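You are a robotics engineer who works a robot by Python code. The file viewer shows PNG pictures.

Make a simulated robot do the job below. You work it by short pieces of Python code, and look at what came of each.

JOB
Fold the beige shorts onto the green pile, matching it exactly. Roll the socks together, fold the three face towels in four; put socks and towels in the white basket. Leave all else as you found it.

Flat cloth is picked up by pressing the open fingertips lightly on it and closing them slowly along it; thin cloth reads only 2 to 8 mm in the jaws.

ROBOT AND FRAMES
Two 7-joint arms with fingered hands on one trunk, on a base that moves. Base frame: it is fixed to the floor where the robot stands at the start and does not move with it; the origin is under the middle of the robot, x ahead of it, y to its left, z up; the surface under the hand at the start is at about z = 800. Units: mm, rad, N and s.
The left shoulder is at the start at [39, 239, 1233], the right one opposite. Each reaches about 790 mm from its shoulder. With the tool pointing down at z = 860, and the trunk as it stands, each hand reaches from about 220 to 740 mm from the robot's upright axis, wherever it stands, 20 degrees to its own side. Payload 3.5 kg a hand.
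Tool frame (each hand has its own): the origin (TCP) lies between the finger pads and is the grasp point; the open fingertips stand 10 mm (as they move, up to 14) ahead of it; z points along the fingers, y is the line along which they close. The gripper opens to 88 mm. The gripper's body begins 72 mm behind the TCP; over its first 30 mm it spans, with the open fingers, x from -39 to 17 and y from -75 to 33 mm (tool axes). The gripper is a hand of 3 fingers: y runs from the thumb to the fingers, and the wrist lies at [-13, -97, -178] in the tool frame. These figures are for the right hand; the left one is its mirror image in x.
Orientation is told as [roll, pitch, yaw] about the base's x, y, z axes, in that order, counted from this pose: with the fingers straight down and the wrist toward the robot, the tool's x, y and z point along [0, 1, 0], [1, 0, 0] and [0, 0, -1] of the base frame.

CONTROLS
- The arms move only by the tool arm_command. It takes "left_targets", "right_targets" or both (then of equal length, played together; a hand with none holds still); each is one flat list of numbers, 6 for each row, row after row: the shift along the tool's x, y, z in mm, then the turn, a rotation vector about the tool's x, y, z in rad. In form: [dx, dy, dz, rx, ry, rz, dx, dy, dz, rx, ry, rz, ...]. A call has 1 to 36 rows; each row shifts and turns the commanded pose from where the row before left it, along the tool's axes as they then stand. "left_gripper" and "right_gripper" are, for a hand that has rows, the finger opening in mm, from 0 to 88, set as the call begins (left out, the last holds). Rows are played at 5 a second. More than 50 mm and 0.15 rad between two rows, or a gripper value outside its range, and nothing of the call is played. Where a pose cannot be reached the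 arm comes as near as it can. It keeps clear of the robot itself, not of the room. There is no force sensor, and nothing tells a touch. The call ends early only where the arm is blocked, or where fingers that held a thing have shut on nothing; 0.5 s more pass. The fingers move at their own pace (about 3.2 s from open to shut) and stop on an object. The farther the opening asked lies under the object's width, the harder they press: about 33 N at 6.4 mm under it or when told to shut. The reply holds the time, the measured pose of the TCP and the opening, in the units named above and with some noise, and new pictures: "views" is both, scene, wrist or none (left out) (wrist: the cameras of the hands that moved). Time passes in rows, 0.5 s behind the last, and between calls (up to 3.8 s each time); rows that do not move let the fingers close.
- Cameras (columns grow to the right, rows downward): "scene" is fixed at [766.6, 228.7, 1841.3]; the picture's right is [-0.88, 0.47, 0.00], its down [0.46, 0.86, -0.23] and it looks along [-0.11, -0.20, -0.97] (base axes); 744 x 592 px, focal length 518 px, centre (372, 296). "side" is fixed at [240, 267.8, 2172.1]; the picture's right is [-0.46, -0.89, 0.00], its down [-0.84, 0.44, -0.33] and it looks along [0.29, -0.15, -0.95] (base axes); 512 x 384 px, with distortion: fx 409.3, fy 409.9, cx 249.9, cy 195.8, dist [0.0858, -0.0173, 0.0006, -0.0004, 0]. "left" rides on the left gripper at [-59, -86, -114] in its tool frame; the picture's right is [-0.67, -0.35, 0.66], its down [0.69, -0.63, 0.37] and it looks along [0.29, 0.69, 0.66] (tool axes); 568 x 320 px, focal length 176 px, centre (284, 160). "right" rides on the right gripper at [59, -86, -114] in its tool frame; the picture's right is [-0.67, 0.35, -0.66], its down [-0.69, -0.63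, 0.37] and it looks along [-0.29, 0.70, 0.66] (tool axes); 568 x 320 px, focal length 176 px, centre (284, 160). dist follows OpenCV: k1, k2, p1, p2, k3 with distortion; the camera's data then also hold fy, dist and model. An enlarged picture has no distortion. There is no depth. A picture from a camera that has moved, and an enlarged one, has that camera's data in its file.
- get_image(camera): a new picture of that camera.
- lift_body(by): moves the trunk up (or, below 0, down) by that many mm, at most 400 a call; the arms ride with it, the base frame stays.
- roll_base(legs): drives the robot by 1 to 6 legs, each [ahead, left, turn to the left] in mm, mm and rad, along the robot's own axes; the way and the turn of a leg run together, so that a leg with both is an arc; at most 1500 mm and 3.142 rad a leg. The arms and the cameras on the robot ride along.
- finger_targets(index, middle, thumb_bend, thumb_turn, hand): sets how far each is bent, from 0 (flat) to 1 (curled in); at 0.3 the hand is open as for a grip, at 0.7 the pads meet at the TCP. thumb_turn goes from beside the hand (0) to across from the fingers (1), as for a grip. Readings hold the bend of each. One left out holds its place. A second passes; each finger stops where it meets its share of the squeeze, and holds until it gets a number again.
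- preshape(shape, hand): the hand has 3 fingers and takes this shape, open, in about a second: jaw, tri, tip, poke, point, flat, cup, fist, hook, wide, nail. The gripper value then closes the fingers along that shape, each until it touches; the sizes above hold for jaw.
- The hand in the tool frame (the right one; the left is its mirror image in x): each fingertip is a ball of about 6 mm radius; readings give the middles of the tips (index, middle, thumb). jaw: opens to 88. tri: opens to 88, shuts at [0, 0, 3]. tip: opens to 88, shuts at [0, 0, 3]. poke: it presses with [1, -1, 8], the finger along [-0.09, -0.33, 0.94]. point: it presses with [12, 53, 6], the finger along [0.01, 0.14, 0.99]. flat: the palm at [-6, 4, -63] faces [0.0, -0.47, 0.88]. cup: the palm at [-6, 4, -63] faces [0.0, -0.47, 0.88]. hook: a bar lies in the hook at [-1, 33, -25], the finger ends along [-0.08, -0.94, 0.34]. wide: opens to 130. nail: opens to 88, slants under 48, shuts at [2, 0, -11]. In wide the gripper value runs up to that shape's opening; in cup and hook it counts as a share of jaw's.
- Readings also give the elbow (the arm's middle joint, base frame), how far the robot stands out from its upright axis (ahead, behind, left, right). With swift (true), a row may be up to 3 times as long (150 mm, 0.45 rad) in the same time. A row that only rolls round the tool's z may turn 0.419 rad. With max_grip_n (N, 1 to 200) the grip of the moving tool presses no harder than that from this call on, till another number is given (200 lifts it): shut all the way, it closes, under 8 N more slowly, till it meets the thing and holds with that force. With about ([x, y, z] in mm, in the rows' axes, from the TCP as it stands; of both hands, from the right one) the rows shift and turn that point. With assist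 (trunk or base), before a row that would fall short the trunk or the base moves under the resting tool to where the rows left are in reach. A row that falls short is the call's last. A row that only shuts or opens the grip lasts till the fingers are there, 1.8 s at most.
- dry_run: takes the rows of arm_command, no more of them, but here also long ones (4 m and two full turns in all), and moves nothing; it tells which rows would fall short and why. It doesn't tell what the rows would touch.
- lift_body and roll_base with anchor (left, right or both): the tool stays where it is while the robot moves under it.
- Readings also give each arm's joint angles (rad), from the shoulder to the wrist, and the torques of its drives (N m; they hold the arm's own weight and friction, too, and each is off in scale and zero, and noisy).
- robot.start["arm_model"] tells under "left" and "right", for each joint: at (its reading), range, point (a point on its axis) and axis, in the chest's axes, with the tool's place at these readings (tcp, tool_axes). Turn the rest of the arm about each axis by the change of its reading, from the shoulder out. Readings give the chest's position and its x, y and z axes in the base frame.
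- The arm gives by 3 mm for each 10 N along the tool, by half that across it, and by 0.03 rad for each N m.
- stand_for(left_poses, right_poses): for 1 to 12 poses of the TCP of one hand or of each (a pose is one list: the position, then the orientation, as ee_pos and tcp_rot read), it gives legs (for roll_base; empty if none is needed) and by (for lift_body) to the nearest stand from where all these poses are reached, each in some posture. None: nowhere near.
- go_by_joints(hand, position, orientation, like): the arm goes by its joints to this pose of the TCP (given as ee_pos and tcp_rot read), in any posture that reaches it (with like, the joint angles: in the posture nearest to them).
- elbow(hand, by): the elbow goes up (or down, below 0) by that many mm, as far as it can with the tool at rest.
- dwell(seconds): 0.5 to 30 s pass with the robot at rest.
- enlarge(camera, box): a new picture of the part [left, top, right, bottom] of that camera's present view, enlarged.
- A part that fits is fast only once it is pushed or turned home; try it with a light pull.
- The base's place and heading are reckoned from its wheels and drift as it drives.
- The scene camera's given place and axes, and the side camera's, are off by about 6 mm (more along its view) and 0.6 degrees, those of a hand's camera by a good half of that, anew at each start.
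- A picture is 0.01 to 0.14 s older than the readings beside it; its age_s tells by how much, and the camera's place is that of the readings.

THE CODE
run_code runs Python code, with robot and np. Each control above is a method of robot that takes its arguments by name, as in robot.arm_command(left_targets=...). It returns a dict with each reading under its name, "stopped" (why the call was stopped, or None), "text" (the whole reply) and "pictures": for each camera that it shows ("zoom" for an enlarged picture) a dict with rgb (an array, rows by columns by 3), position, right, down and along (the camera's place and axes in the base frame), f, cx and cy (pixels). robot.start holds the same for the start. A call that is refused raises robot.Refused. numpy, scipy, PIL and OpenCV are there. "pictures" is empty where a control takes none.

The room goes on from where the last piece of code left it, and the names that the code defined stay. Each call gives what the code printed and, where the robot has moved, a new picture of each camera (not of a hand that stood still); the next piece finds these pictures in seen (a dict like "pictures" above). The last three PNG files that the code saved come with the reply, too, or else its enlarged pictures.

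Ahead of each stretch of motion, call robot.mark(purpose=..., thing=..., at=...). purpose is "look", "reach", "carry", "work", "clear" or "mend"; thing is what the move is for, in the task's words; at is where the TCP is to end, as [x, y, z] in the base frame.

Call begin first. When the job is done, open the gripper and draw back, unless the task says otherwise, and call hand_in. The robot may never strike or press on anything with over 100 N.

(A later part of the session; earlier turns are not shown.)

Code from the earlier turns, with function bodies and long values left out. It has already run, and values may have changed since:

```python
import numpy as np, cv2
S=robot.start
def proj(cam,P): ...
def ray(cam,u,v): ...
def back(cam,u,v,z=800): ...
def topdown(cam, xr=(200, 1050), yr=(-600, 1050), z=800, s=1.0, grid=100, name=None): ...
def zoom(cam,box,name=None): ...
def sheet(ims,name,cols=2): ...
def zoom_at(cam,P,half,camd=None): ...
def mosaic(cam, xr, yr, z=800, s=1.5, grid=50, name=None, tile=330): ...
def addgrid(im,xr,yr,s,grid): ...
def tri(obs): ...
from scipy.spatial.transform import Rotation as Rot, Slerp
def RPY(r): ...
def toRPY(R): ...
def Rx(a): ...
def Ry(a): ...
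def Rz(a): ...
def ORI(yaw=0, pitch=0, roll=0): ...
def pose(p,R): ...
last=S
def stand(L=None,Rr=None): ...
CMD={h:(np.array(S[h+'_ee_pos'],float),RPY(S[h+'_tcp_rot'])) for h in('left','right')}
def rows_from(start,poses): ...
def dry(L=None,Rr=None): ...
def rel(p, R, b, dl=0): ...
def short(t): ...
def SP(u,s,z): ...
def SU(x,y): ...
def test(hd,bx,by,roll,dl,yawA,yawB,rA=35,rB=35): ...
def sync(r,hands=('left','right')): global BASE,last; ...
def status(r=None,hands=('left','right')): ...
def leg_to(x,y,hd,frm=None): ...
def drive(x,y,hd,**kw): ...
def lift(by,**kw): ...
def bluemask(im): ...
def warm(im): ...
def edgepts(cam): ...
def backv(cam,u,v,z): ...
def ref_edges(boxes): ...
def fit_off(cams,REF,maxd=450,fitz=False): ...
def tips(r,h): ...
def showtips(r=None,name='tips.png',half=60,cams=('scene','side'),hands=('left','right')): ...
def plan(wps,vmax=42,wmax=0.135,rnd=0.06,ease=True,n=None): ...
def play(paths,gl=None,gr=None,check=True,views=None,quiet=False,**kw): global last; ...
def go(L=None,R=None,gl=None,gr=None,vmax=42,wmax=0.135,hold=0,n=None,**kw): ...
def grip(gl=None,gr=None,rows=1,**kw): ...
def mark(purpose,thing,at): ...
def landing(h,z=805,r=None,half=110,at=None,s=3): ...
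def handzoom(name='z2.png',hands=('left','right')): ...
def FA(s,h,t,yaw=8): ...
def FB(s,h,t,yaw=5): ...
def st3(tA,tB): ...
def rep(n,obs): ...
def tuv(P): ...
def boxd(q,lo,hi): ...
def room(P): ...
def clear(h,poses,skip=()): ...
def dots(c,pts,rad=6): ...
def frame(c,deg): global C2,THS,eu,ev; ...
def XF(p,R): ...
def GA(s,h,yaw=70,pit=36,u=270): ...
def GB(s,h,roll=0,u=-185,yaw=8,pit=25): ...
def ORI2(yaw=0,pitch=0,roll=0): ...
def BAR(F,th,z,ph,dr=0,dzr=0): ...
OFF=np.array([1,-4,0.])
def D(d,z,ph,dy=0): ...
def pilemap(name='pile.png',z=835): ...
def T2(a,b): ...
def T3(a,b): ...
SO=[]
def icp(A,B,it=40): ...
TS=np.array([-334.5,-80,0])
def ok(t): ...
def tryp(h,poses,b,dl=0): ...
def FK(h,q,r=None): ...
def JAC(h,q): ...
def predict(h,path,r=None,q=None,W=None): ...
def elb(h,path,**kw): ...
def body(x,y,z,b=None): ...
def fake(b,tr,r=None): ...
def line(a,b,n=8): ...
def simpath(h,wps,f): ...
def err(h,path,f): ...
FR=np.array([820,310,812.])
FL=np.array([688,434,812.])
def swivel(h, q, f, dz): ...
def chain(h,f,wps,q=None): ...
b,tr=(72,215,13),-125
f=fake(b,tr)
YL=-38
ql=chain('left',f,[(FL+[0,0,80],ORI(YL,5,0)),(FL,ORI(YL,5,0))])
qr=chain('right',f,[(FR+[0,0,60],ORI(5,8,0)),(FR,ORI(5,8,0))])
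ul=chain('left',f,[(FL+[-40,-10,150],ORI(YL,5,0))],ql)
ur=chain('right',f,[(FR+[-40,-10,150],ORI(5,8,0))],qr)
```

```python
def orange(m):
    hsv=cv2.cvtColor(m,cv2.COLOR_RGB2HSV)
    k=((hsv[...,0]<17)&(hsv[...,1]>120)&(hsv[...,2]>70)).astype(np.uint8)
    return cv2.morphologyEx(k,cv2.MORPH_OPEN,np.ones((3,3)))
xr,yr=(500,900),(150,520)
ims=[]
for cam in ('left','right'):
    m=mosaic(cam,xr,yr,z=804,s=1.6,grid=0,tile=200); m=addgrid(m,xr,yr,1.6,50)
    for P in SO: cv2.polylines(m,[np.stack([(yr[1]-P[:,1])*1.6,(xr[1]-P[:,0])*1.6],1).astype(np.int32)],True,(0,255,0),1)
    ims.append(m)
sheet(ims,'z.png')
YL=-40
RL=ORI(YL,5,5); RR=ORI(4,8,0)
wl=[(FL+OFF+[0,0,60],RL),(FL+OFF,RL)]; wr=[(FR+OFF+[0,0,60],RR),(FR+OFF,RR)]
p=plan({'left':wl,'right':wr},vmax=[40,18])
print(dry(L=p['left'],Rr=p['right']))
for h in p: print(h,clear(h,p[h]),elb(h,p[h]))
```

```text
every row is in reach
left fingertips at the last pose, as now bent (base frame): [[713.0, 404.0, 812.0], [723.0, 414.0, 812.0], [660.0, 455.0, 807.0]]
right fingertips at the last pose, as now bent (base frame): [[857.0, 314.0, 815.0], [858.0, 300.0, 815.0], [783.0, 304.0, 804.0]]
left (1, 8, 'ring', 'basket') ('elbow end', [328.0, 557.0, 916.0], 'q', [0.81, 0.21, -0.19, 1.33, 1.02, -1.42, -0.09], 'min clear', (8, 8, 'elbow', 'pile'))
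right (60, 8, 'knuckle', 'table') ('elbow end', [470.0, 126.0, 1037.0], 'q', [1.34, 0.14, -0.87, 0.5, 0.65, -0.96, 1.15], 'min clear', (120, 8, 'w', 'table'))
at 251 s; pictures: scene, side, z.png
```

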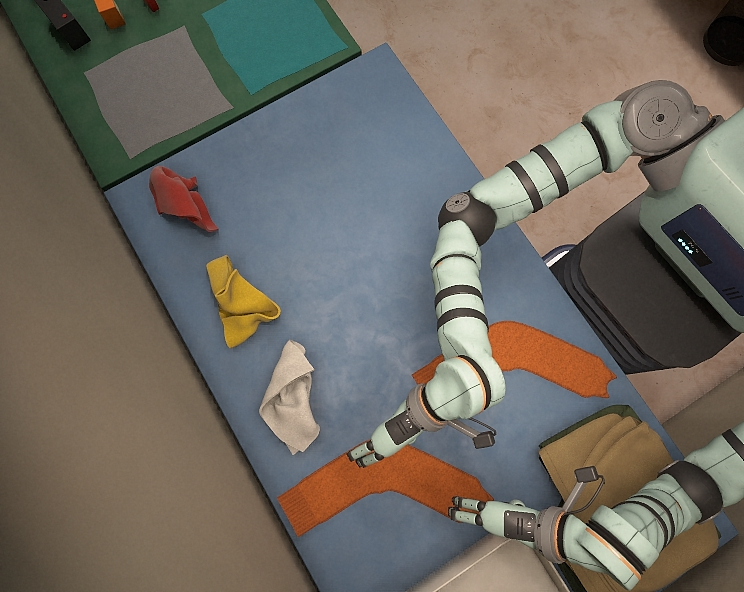

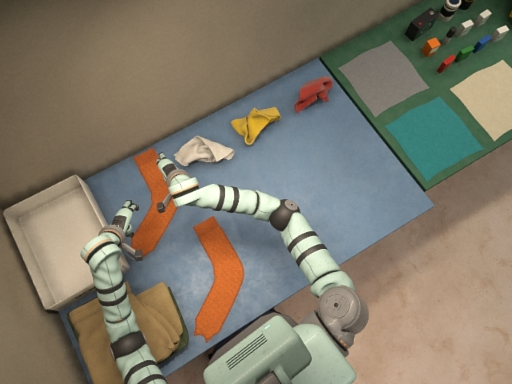

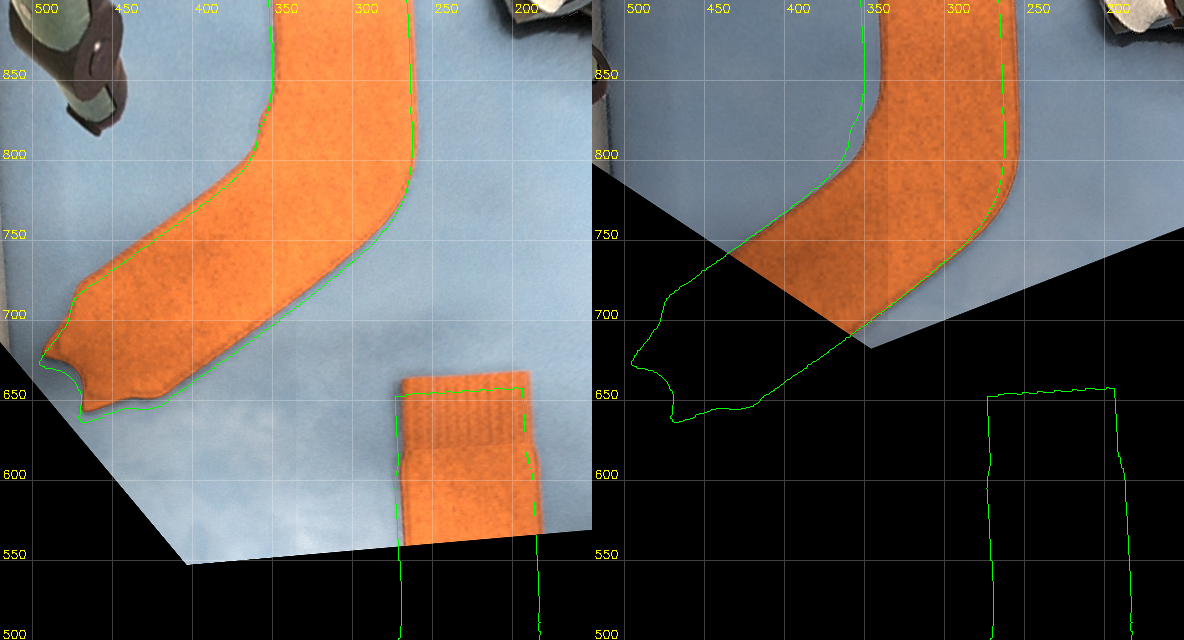

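```python
OFF=np.array([4.,-4,0])
RL=ORI(-42,1,4); RR=ORI(4,2,0)
FL=np.array([690,432,813.]); FR=np.array([812,311,812.5])
wl=[(FL+OFF+[0,0,45],RL),(FL+OFF,RL)]; wr=[(FR+OFF+[0,0,45],RR),(FR+OFF,RR)]
p=plan({'left':wl,'right':wr},vmax=[40,14])
print(dry(L=p['left'],Rr=p['right']))
for h in p: print(h,clear(h,p[h]),elb(h,p[h]))
r=play(p)
for h in p: print(tips(r,h))
handzoom()
```

```text
every row is in reach
left fingertips at the last pose, as now bent (base frame): [[717.0, 401.0, 811.0], [727.0, 410.0, 811.0], [665.0, 454.0, 811.0]]
right fingertips at the last pose, as now bent (base frame): [[851.0, 315.0, 812.0], [852.0, 301.0, 812.0], [777.0, 305.0, 809.0]]
left (9, 9, 'ring', 'basket') ('elbow end', [345.0, 553.0, 931.0], 'q', [0.88, 0.21, -0.2, 1.23, 1.06, -1.49, -0.09], 'min clear', (23, 9, 'elbow', 'pile'))
right (58, 9, 'knuckle', 'table') ('elbow end', [460.0, 177.0, 1072.0], 'q', [1.48, 0.04, -0.91, 0.17, 0.9, -0.87, 0.93], 'min clear', (132, 9, 'w', 'table'))
t 254.4 stopped None base [86.7, 260.5, 0.149] chest [110.8, 260.4, 1139.2]
left [693.4, 428.7, 814.1] err [-0.6  0.7  1.1] rpy [  4.   -1.2 -42. ] w 61.2 elbow [340.0, 554.0, 931.0] tips [[-4.8, 35.6, 3.3], [9.1, 36.8, 4.5], [-0.3, -38.7, 2.1]]
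right [816.4, 308.5, 814.1] err [0.4 1.5 1.6] rpy [-0.1 -2.1  3.9] w 62.6 elbow [459.0, 175.0, 1073.0] tips [[5.2, 36.9, 2.9], [-9.6, 37.0, 2.9], [0.2, -37.7, 2.6]]
[[716.8582567  401.44729684 811.22070095]
 [727.08727522 411.00853821 811.02109306]
 [664.5767026  454.44556783 811.1719863 ]]
[[852.94400172 316.19505117 812.55658625]
 [854.04823247 301.43600083 812.58986513]
 [778.89560607 306.14101392 810.10680322]]
at 254 s; pictures: scene, right, left, side, z2.png
```

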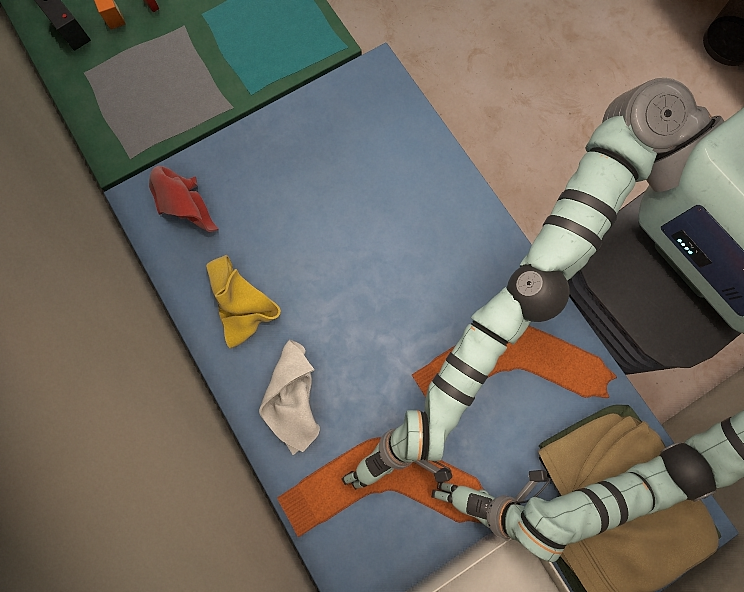

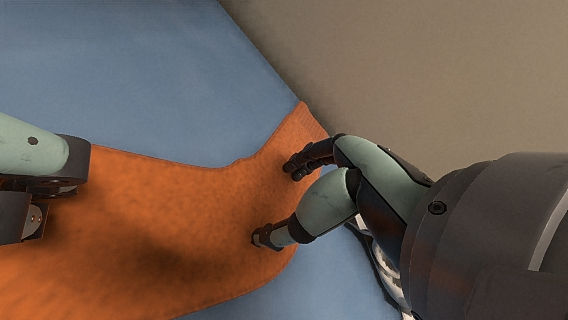

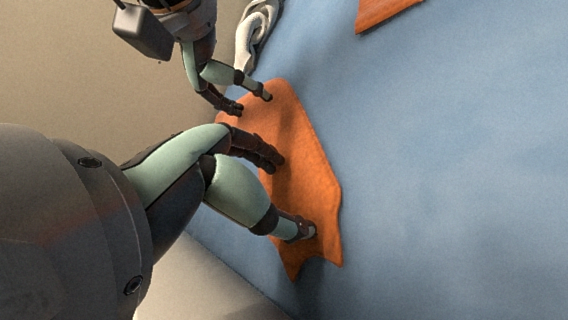

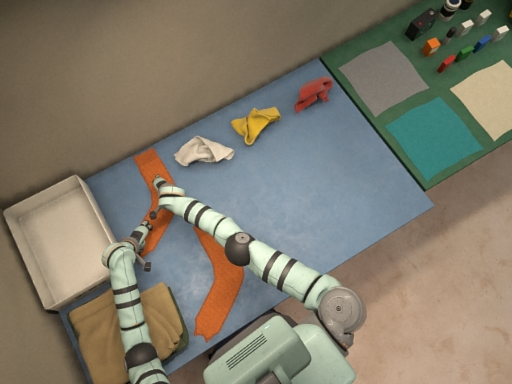

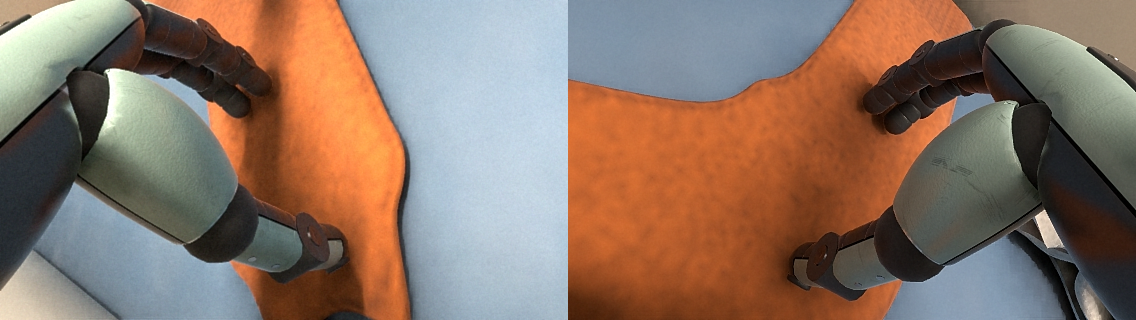

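```python
L=CMD['left']; R=CMD['right']
dl=Rz(-42)@np.array([12.,0,0]); dr=Rz(4)@np.array([-12.,0,0])
n=12
pL=[(L[0]+dl*(i+1)/n+[0,0,-1.8*min(1,(i+1)/2)],L[1]) for i in range(n)]
pR=[(R[0]+dr*(i+1)/n+[0,0,-2.2*min(1,(i+1)/2)],R[1]) for i in range(n)]
r=play({'left':pL,'right':pR},gl=0,gr=0,max_grip_n=12)
handzoom()
```

```text
t 257.3 stopped None base [86.6, 260.5, 0.149] chest [109.9, 259.6, 1139.7]
left [702.1, 419.9, 812.4] err [-0.8 -0.1  1.2] rpy [  4.1  -1.2 -42.1] w 0.0 elbow [350.0, 556.0, 942.0] tips [[-5.9, 3.1, 4.5], [8.7, 1.0, 5.5], [1.5, -10.9, 3.8]]
right [802.5, 306.6, 812.0] err [-1.5  0.4  1.7] rpy [ 0.  -2.1  3.9] w 0.0 elbow [472.0, 115.0, 1041.9] tips [[5.7, 0.1, 2.7], [-9.5, 2.7, 3.4], [1.4, -12.3, 3.7]]
at 257 s; pictures: scene, right, left, side, z2.png
```

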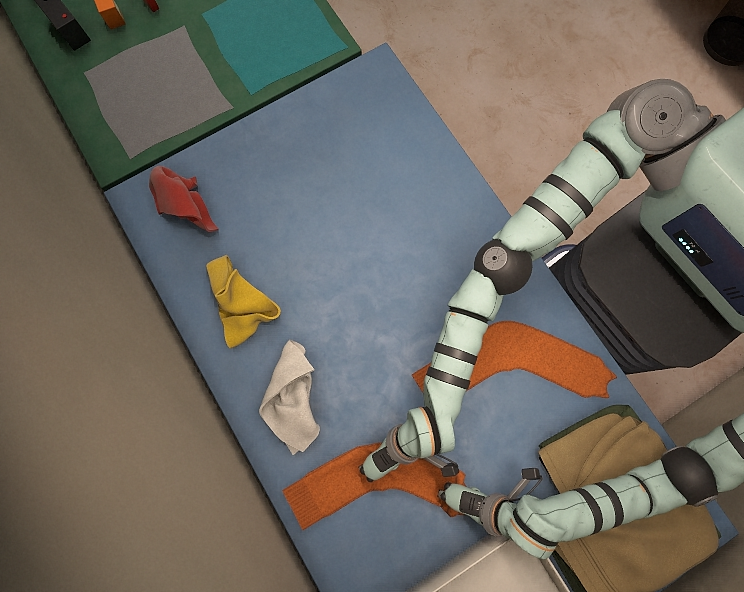

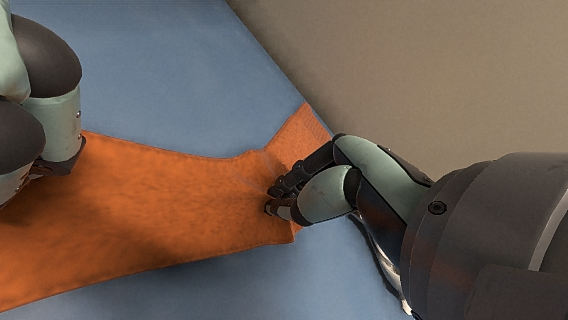

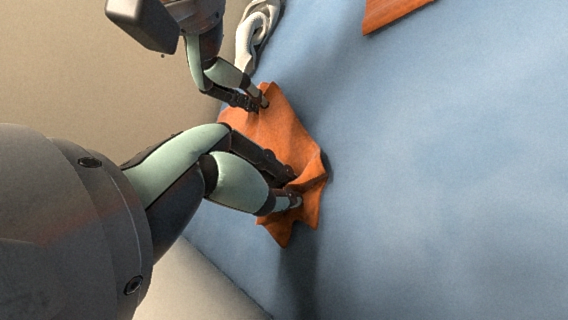

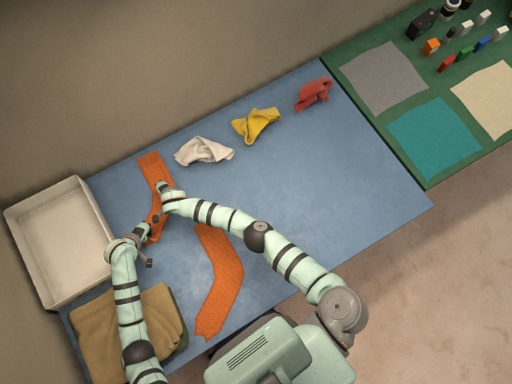

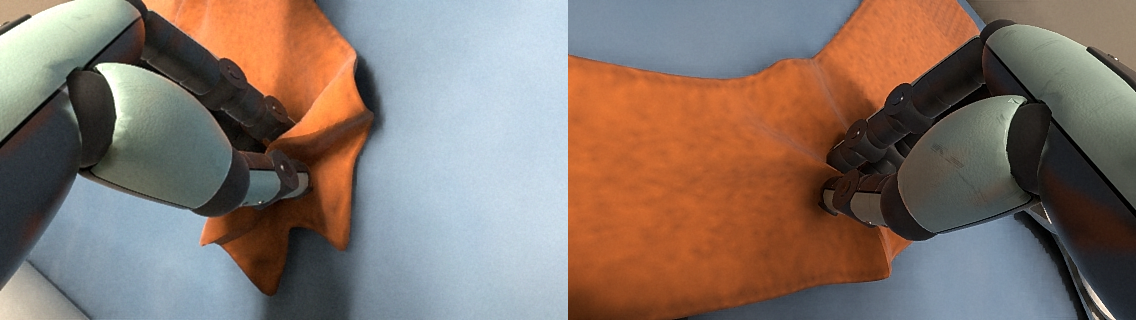

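```python
L=CMD['left']; R=CMD['right']
mark('mend','socks',[790,307,809])
a=np.array([817,309,820.]); RR=ORI(4,0,0)
pR=[(R[0]+[0,0,5],R[1]),(R[0]+[3,0,10],R[1])]+[(np.array([810+i*1.4,308,820.5]),RR) for i in range(5)]
print(dry(Rr=pR+[(np.array([816,308,808.5]),RR)]))
r=play({'right':pR[:1]},quiet=True)
r=play({'right':pR[1:]+[pR[-1]]*3},gr=76)
```

```text
right hand would fall short: row 8 (row 8: the arm is stretched; short by 8.0 mm and 0.0 rad; the last pose is in reach with the trunk moved by -100.0 mm; with assist the robot looks for a place from which the rows are in reach)
right fingertips at the last pose, as now bent (base frame): [[816.0, 314.0, 806.0], [818.0, 300.0, 805.0], [804.0, 309.0, 806.0]]
t 260.4 stopped None base [86.6, 260.5, 0.149] chest [110.3, 260.0, 1139.4]
right [813.3, 307.8, 820.8] err [-2.3 -0.2  0.3] rpy [-0.1 -0.2  3.9] w 75.5 elbow [461.0, 171.0, 1076.0] tips [[4.9, 43.8, 3.5], [-8.5, 43.1, 3.2], [-0.4, -45.4, 3.5]]
at 260 s; pictures: scene, right, side
```

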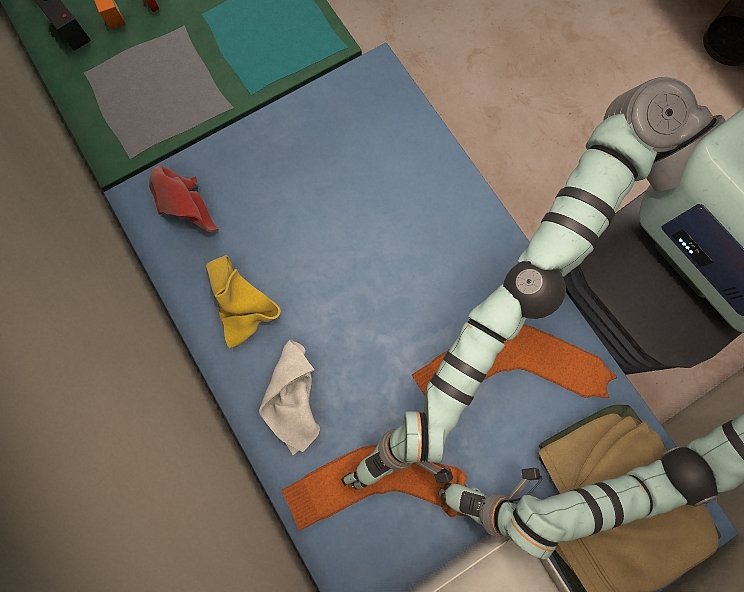

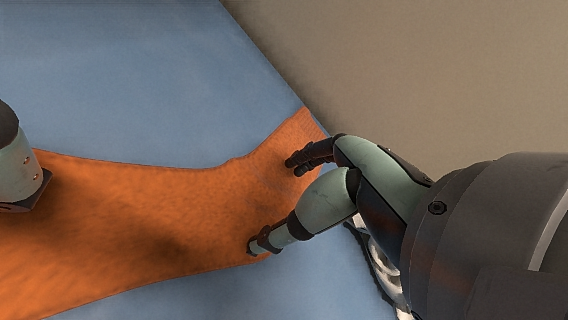

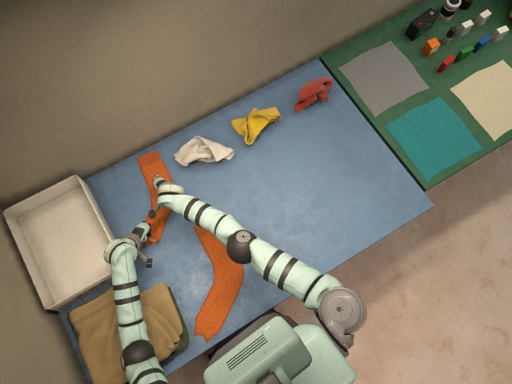

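```python
L=CMD['left']; RR=ORI(4,1,0)
a=np.array([805,315,809.]); n=14
pR=[(a+[2,-2,6],RR),(a,RR)]
print(dry(Rr=pR))
r=play({'right':pR})
print(tips(r,'right'))
dl=Rz(-50)@np.array([12.,0,0])
pR=[(a+np.array([-20,0,-0.5])*min(1,(i+1)/12),RR) for i in range(n)]
pL=[(L[0]+dl*min(1,(i+1)/10)+[0,0,2*min(1,(i+1)/3)],L[1]) for i in range(n)]
r=play({'left':pL,'right':pR},gr=0,max_grip_n=12)
handzoom()
```

```text
every row is in reach
right fingertips at the last pose, as now bent (base frame): [[845.0, 323.0, 808.0], [846.0, 309.0, 808.0], [757.0, 311.0, 806.0]]
t 261.2 stopped None base [86.6, 260.5, 0.149] chest [110.1, 260.1, 1139.1]
right [801.3, 314.8, 810.1] err [-3.7 -0.2  1.1] rpy [ 0.  -0.8  3.8] w 75.5 elbow [473.0, 130.0, 1056.0] tips [[4.9, 43.8, 3.5], [-8.5, 43.1, 3.2], [-0.4, -45.4, 3.5]]
[[844.7260817  322.58098187 807.21352296]
 [844.90724154 309.16371754 807.50369388]
 [756.07855731 311.41017077 805.96476376]]
t 264.4 stopped None base [86.7, 260.5, 0.149] chest [110.3, 259.6, 1139.1]
left [710.2, 410.6, 814.3] err [-0.4 -0.2  1.1] rpy [  4.1  -1.2 -42. ] w 0.0 elbow [357.0, 549.0, 948.0] tips [[-6.4, 0.8, 3.3], [6.0, 0.4, 5.5], [0.0, -10.9, 3.2]]
right [780.5, 313.9, 811.5] err [-4.5 -1.1  3. ] rpy [ 0.  -0.9  3.9] w 0.0 elbow [480.0, 94.0, 1046.0] tips [[7.1, 2.1, 2.8], [-8.6, 1.2, 4.1], [-0.1, -16.0, 3.5]]
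at 265 s; pictures: scene, right, left, side, z2.png
```

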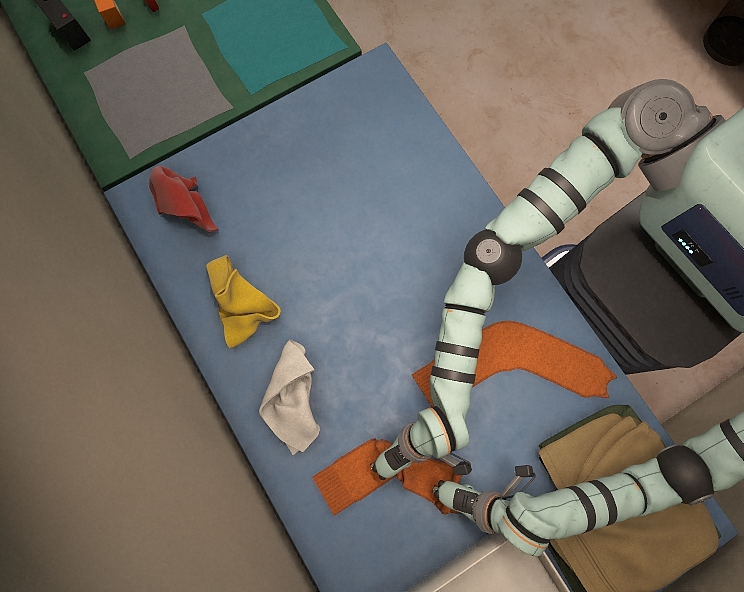

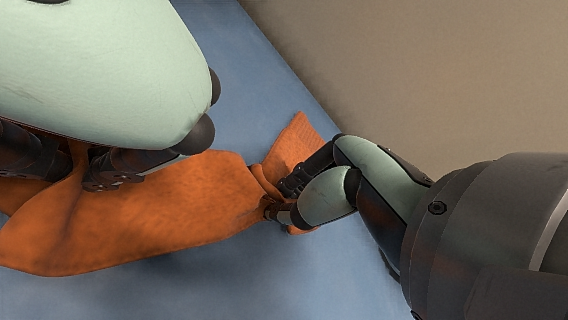

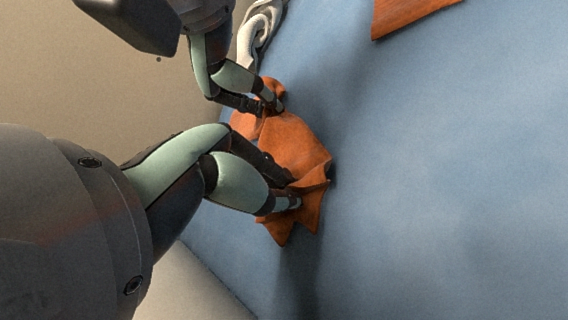

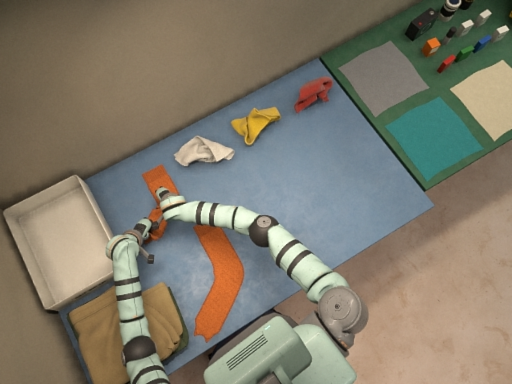

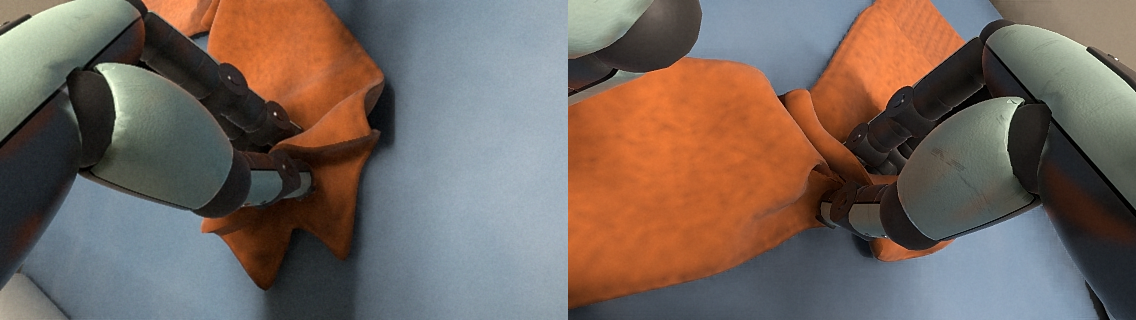

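```python
L=CMD['left']; R=CMD['right']
up=np.array([-4,0,140.])
wl=[(L[0]+up+[-3,3,-3],L[1])]; wr=[(R[0]+up,R[1])]
p=plan({'left':wl,'right':wr},vmax=26)
ul=predict('left',p['left'])[-1][0]; ur=predict('right',p['right'])[-1][0]
for b2 in [(-45,200,6.5),(-60,190,8)]:
    g=fake(b2,-90); print(b2)
    q1=chain('left',g,[([460,322,820],L[1]),([362,342,818],ORI(-48,1,0))],ul)
    q2=chain('right',g,[([530,225,818],R[1])],ur)
    chain('left',g,[([335,385,830],ORI(-50,40,0)),([360,355,870],ORI(-50,0,0)),([395,310,835],ORI(-50,-60,0)),([370,345,830],ORI(-50,45,0)),([440,260,835],ORI(-40,-60,0))],q1)
mark('carry','socks',[530,225,818])
r=play(p)
```

```text
(-45, 200, 6.5)
   left err 0.2 ('elbow end', [80.0, 548.0, 863.0], 'q', [0.37, 0.37, -0.33, 2.11, 1.23, -1.8, 0.32], 'min clear', (47, 7, 'fore', 'pile')) (63, 15, 'knuckle', 'table')
   right err 0.0 ('elbow end', [334.0, -64.0, 1018.0], 'q', [1.19, 0.52, -1.16, 1.55, 0.97, -1.6, 1.81], 'min clear', (139, 7, 'w', 'table')) (63, 7, 'knuckle', 'table')
   left err 0.3 ('elbow end', [281.0, 335.0, 1068.0], 'q', [1.51, -0.12, -0.9, 0.32, 1.8, -2.28, 0.71], 'min clear', (4, 31, 'w', 'pile')) (28, 23, 'knuckle', 'table')
(-60, 190, 8)
   left err 0.2 ('elbow end', [73.0, 538.0, 868.0], 'q', [0.43, 0.36, -0.33, 2.03, 1.26, -1.79, 0.28], 'min clear', (52, 7, 'fore', 'pile')) (63, 15, 'knuckle', 'table')
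   right err 0.0 ('elbow end', [328.0, -61.0, 1020.0], 'q', [1.2, 0.52, -1.15, 1.49, 0.97, -1.57, 1.79], 'min clear', (139, 7, 'w', 'table')) (63, 7, 'knuckle', 'table')
   left err 110.7 ('elbow end', [224.0, 242.0, 1129.0], 'q', [1.8, -0.37, -0.98, 0.04, 1.66, -1.84, 0.06], 'min clear', (4, 31, 'w', 'pile')) (28, 23, 'knuckle', 'table')
t 267.4 stopped None base [86.6, 260.5, 0.149] chest [111.1, 259.8, 1139.1]
left [702.7, 413.6, 950.6] err [-0.9 -0.2  0.4] rpy [  4.1  -1.2 -42. ] w 0.0 elbow [386.0, 564.0, 992.0] tips [[-6.4, 0.8, 3.3], [6.0, 0.4, 5.5], [0.0, -10.9, 3.2]]
right [776.6, 314.3, 949.0] err [-4.4 -0.7  0.5] rpy [ 0.  -0.8  3.9] w 0.0 elbow [499.0, 67.0, 1104.0] tips [[7.2, 0.2, 2.7], [-9.0, 4.3, 3.9], [-0.3, -15.8, 3.8]]
at 267 s; pictures: scene, right, left, side
```

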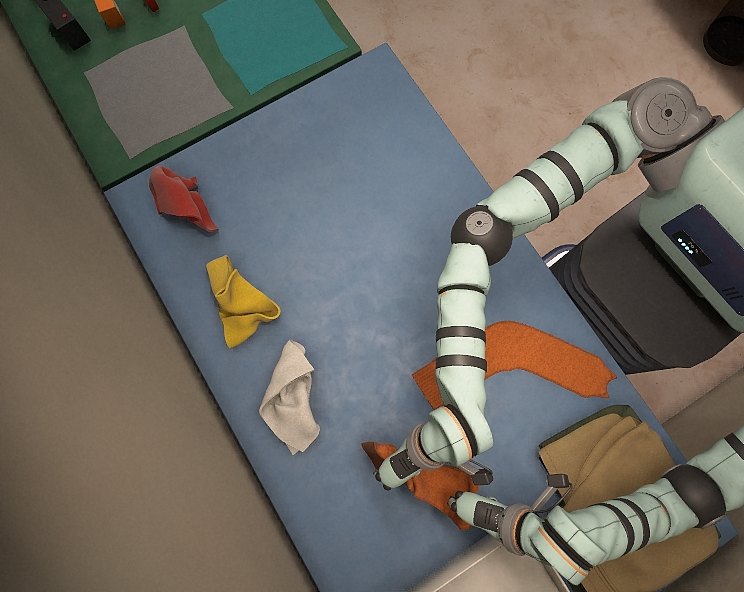

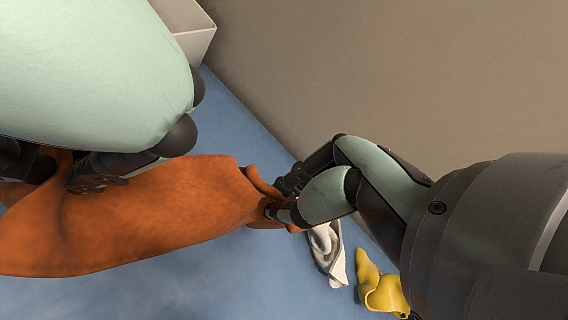

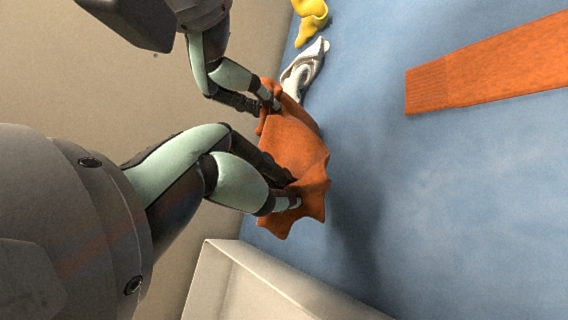

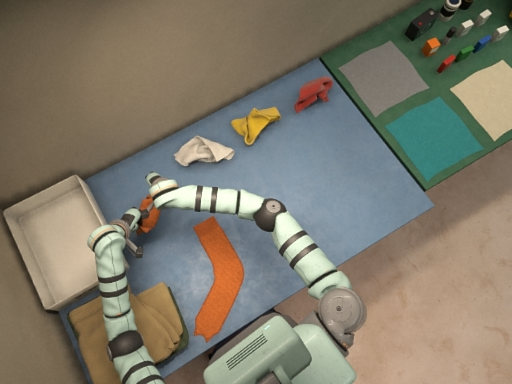

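```python
r=drive(-42,203,6.5)
pa=zoom_at('scene',[650,240,860],120); pb=zoom_at('side',[650,240,860],120); pl=zoom('left',[250,60,420,200])
sheet([pa['rgb'],cv2.resize(pb['rgb'],None,fx=1.45,fy=1.45),pl['rgb']],'z.png')
```

```text
t 269.4 stopped None base [-41.7, 202.7, 0.107] chest [-20.6, 201.4, 1139.1]
left [576.7, 333.7, 950.8] err [0. 0. 0.] rpy [  4.1  -1.2 -44.1] w 0.0 elbow [265.0, 495.0, 993.0] tips [[-6.4, 0.8, 3.3], [6.0, 0.4, 5.5], [0.0, -10.9, 3.2]]
right [646.9, 231.1, 948.7] err [0. 0. 0.] rpy [ 0.  -1.1  1.7] w 0.0 elbow [360.0, -6.0, 1103.0] tips [[7.2, 0.2, 2.7], [-9.0, 4.3, 3.9], [-0.1, -14.5, 3.9]]
at 270 s; pictures: scene, right, left, side, z.png
```

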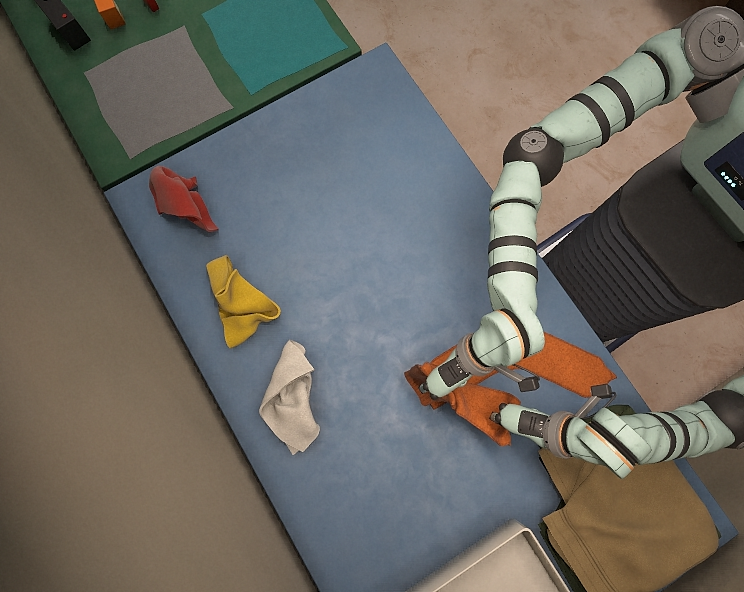

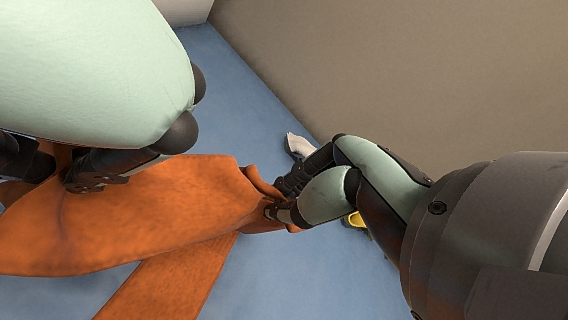

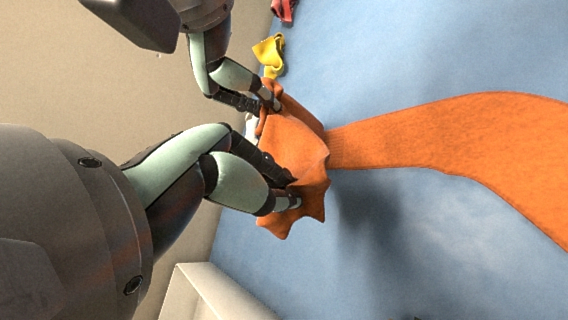

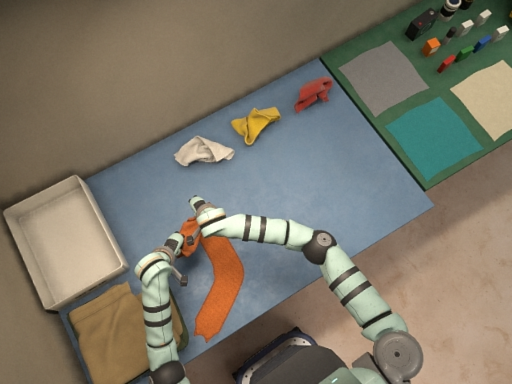

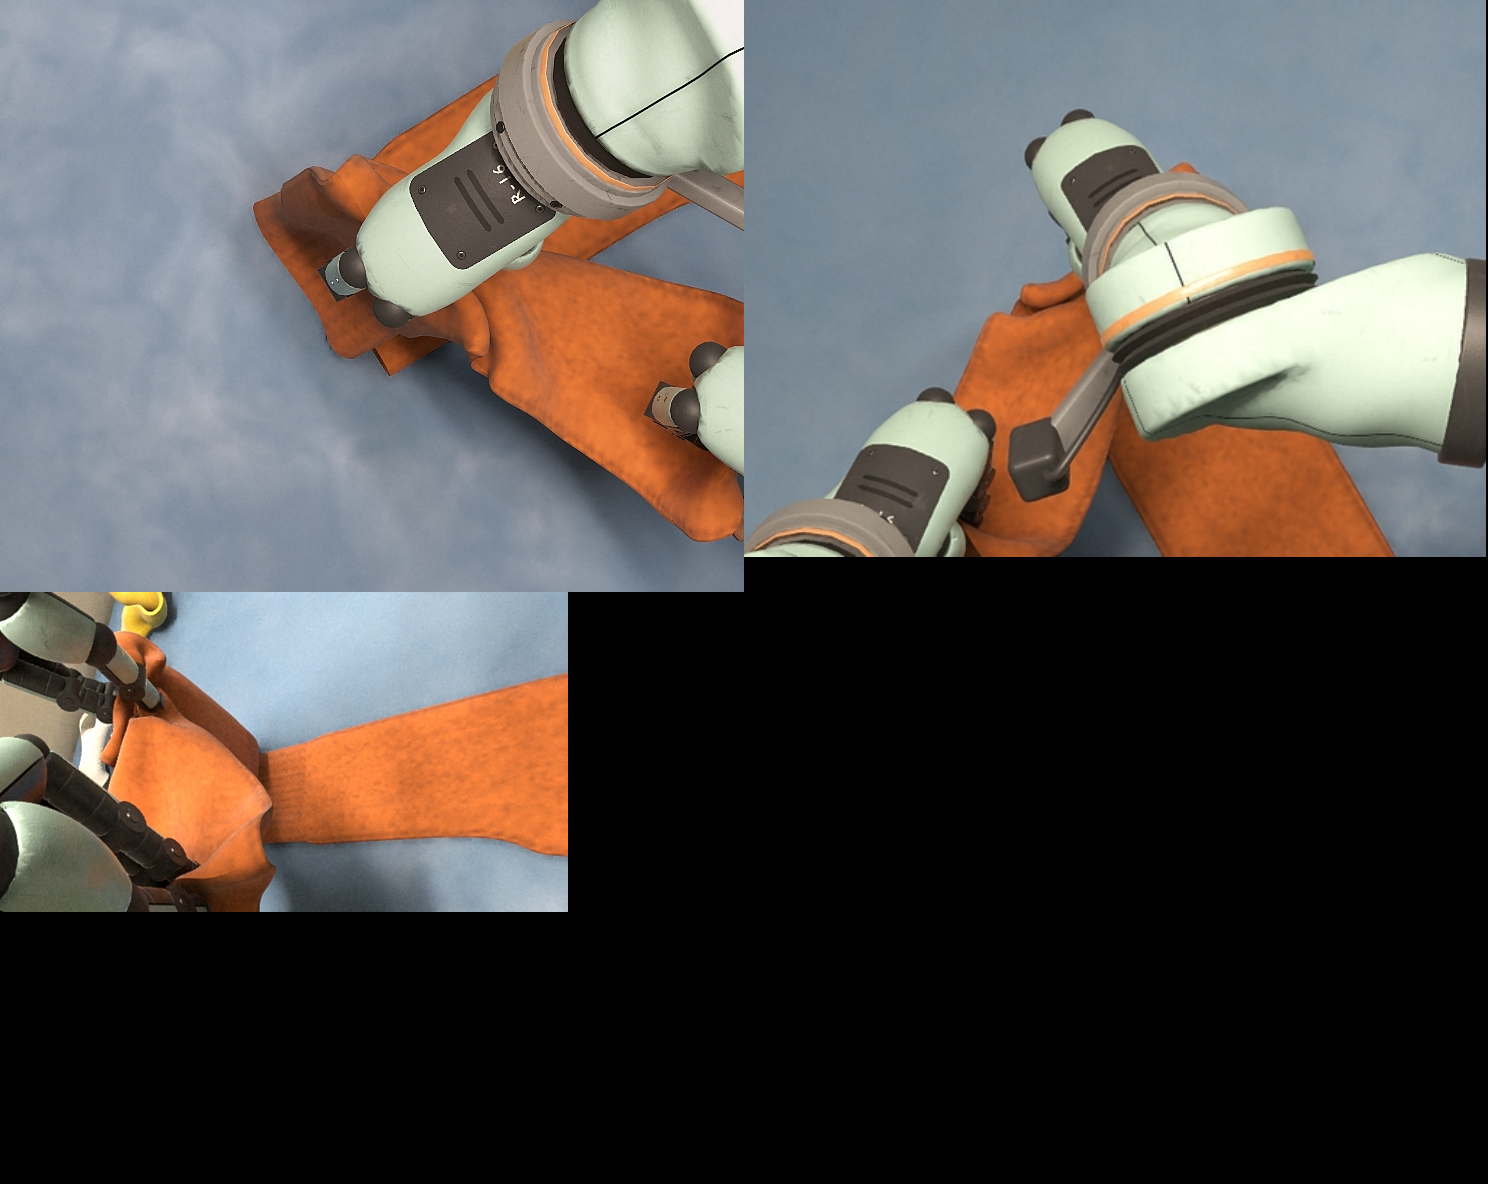

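```python
for z in (825,840): print(back(pa,255,203,z).round(),back(pa,335,355,z).round())
print(back(pa,390,376,804).round())
L=CMD['left']; R=CMD['right']
d=L[0]-R[0]
pts=[np.array([632,236,930.]),np.array([600,234,885.]),np.array([560,231,845.]),np.array([538,229,828.])]
RR=ORI(3,0,0)
wr=[(q,RR) for q in pts]
wl=[(q+d+[0,0,k],L[1]) for q,k in zip(pts,(0,8,18,25))]
p=plan({'left':wl,'right':wr},vmax=[18,20,18,12])
for h in p: print(h,clear(h,p[h]),elb(h,p[h]))
r=play(p)
def sockmap(xr=(270,700),yr=(130,470),z=808,name='z.png',cams=('scene','side'),s=1.8,outline=True):
    ims=[]
    for cam in cams:
        m=addgrid(mosaic(cam,xr,yr,z=z,s=s,grid=0,tile=230),xr,yr,s,50)
        if outline:
            P=SO[0]; cv2.polylines(m,[np.stack([(yr[1]-P[:,1])*s,(xr[1]-P[:,0])*s],1).astype(np.int32)],True,(0,255,0),1)
        ims.append(m)
    sheet(ims,name)
sockmap()
```

```text
[670. 183. 825.] [671. 254. 825.]
[672. 184. 840.] [673. 254. 840.]
[653. 273. 804.]
left (101, 11, 'knuckle', 'table') ('elbow end', [171.0, 521.0, 897.0], 'q', [0.68, 0.31, -0.31, 1.81, 1.17, -1.78, 0.33], 'min clear', (59, 5, 'elbow', 'pile'))
right (73, 11, 'knuckle', 'table') ('elbow end', [338.0, -56.0, 1023.0], 'q', [1.22, 0.49, -1.14, 1.5, 1.02, -1.62, 1.8], 'min clear', (151, 11, 'w', 'table'))
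t 272.3 stopped None base [-41.6, 202.8, 0.107] chest [-21.0, 201.4, 1139.1]
left [468.0, 331.7, 855.3] err [0.2 0.1 0.2] rpy [  4.1  -1.2 -44.1] w 0.0 elbow [170.0, 521.0, 898.0] tips [[-6.4, 0.8, 3.3], [6.0, 0.4, 5.5], [0.0, -10.9, 3.2]]
right [537.4, 229.2, 828.3] err [-0.6  0.2  0.3] rpy [0.2 0.  3.1] w 0.0 elbow [336.0, -58.0, 1024.0] tips [[7.2, 0.2, 2.7], [-9.0, 4.3, 3.9], [-0.5, -15.2, 3.5]]
at 272 s; pictures: scene, right, left, side, z.png
```

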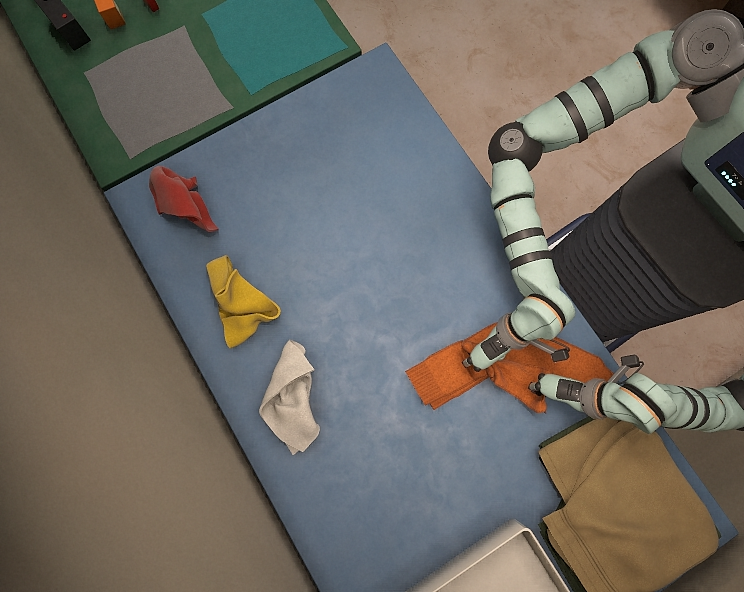

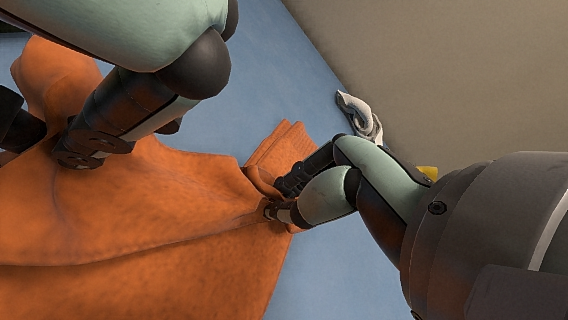

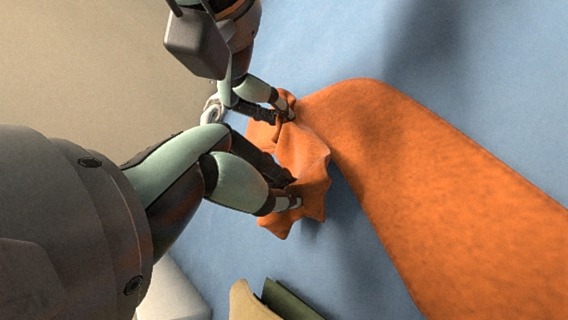

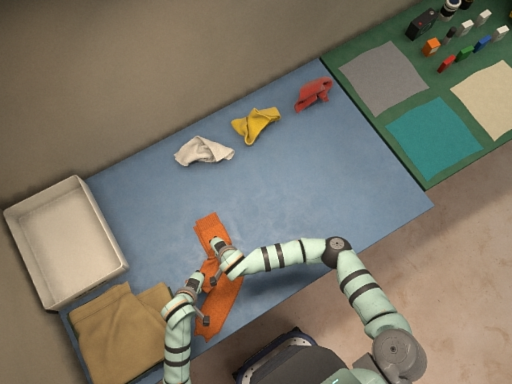

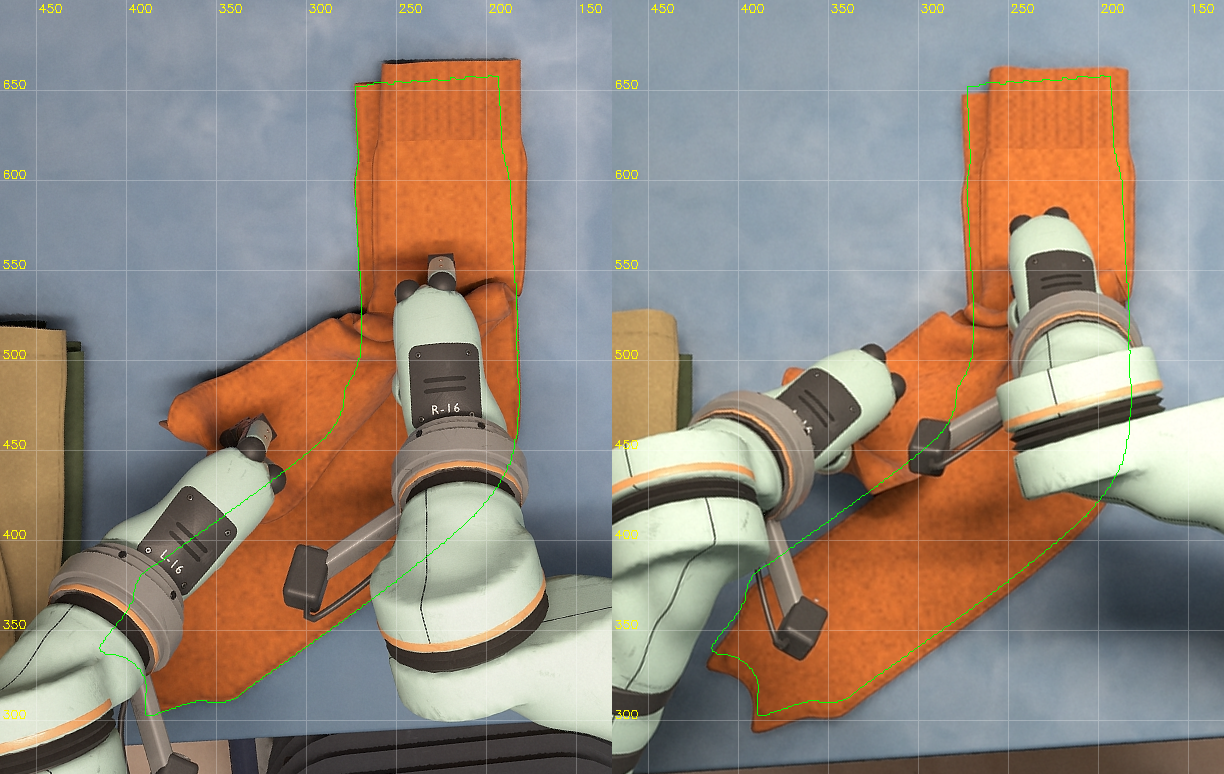

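```python
L=CMD['left']; R=CMD['right']; d=L[0]-R[0]
a=np.array([526,239,822.])
RP=ORI(3,-18,0)
f0=np.array([0,2,3.3]); f1=np.array([-1.5,24,3.2])
F=np.array([529,239,812.])
p=plan({'left':[(a+d+[0,0,4],L[1]),(a+d+[-5,-3,2],L[1])],'right':[(a,RR),(F-RP@f0,RP)]},vmax=[7,6])
r=play(p,quiet=True)
n=5
pR=[(F-RP@(f0+(f1-f0)*min(1,(i+0.7)/4)),RP) for i in range(n)]
r=play({'right':pR},gr=36); print(tips(r,'right'))
L=CMD['left']
wl=[(np.array([415,285,850.]),ORI(-35,1,2)),(np.array([385,300,842.]),ORI(-42,1,2)),(np.array([368,332,828.]),ORI(-48,1,0))]
p=plan({'left':wl},vmax=[16,12,10])
print(dry(L=p['left']),elb('left',p['left']))
handzoom()
```

```text
t 275.2 stopped None base [-41.6, 202.8, 0.107] chest [-21.0, 201.5, 1139.1]
right [507.1, 239.7, 822.4] err [-0.   0.3 -0.1] rpy [ 0.1 17.8  3.1] w 37.1 elbow [340.0, -34.0, 1030.0] tips [[4.8, 24.3, 3.4], [-8.5, 24.3, 3.4], [-0.7, -24.6, 2.0]]
[[528.90513442 245.69243032 811.73618776]
 [529.61485598 232.41140423 811.71086383]
 [483.14025781 237.70790025 828.02248101]]
every row is in reach
left fingertips at the last pose, as now bent (base frame): [[364.0, 327.0, 825.0], [373.0, 335.0, 823.0], [361.0, 340.0, 824.0]] ('elbow end', [95.0, 546.0, 867.0], 'q', [0.42, 0.37, -0.35, 2.11, 1.25, -1.82, 0.38], 'min clear', (65, 0, 'fore', 'pile'))
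at 275 s; pictures: scene, right, left, side, z2.png
```

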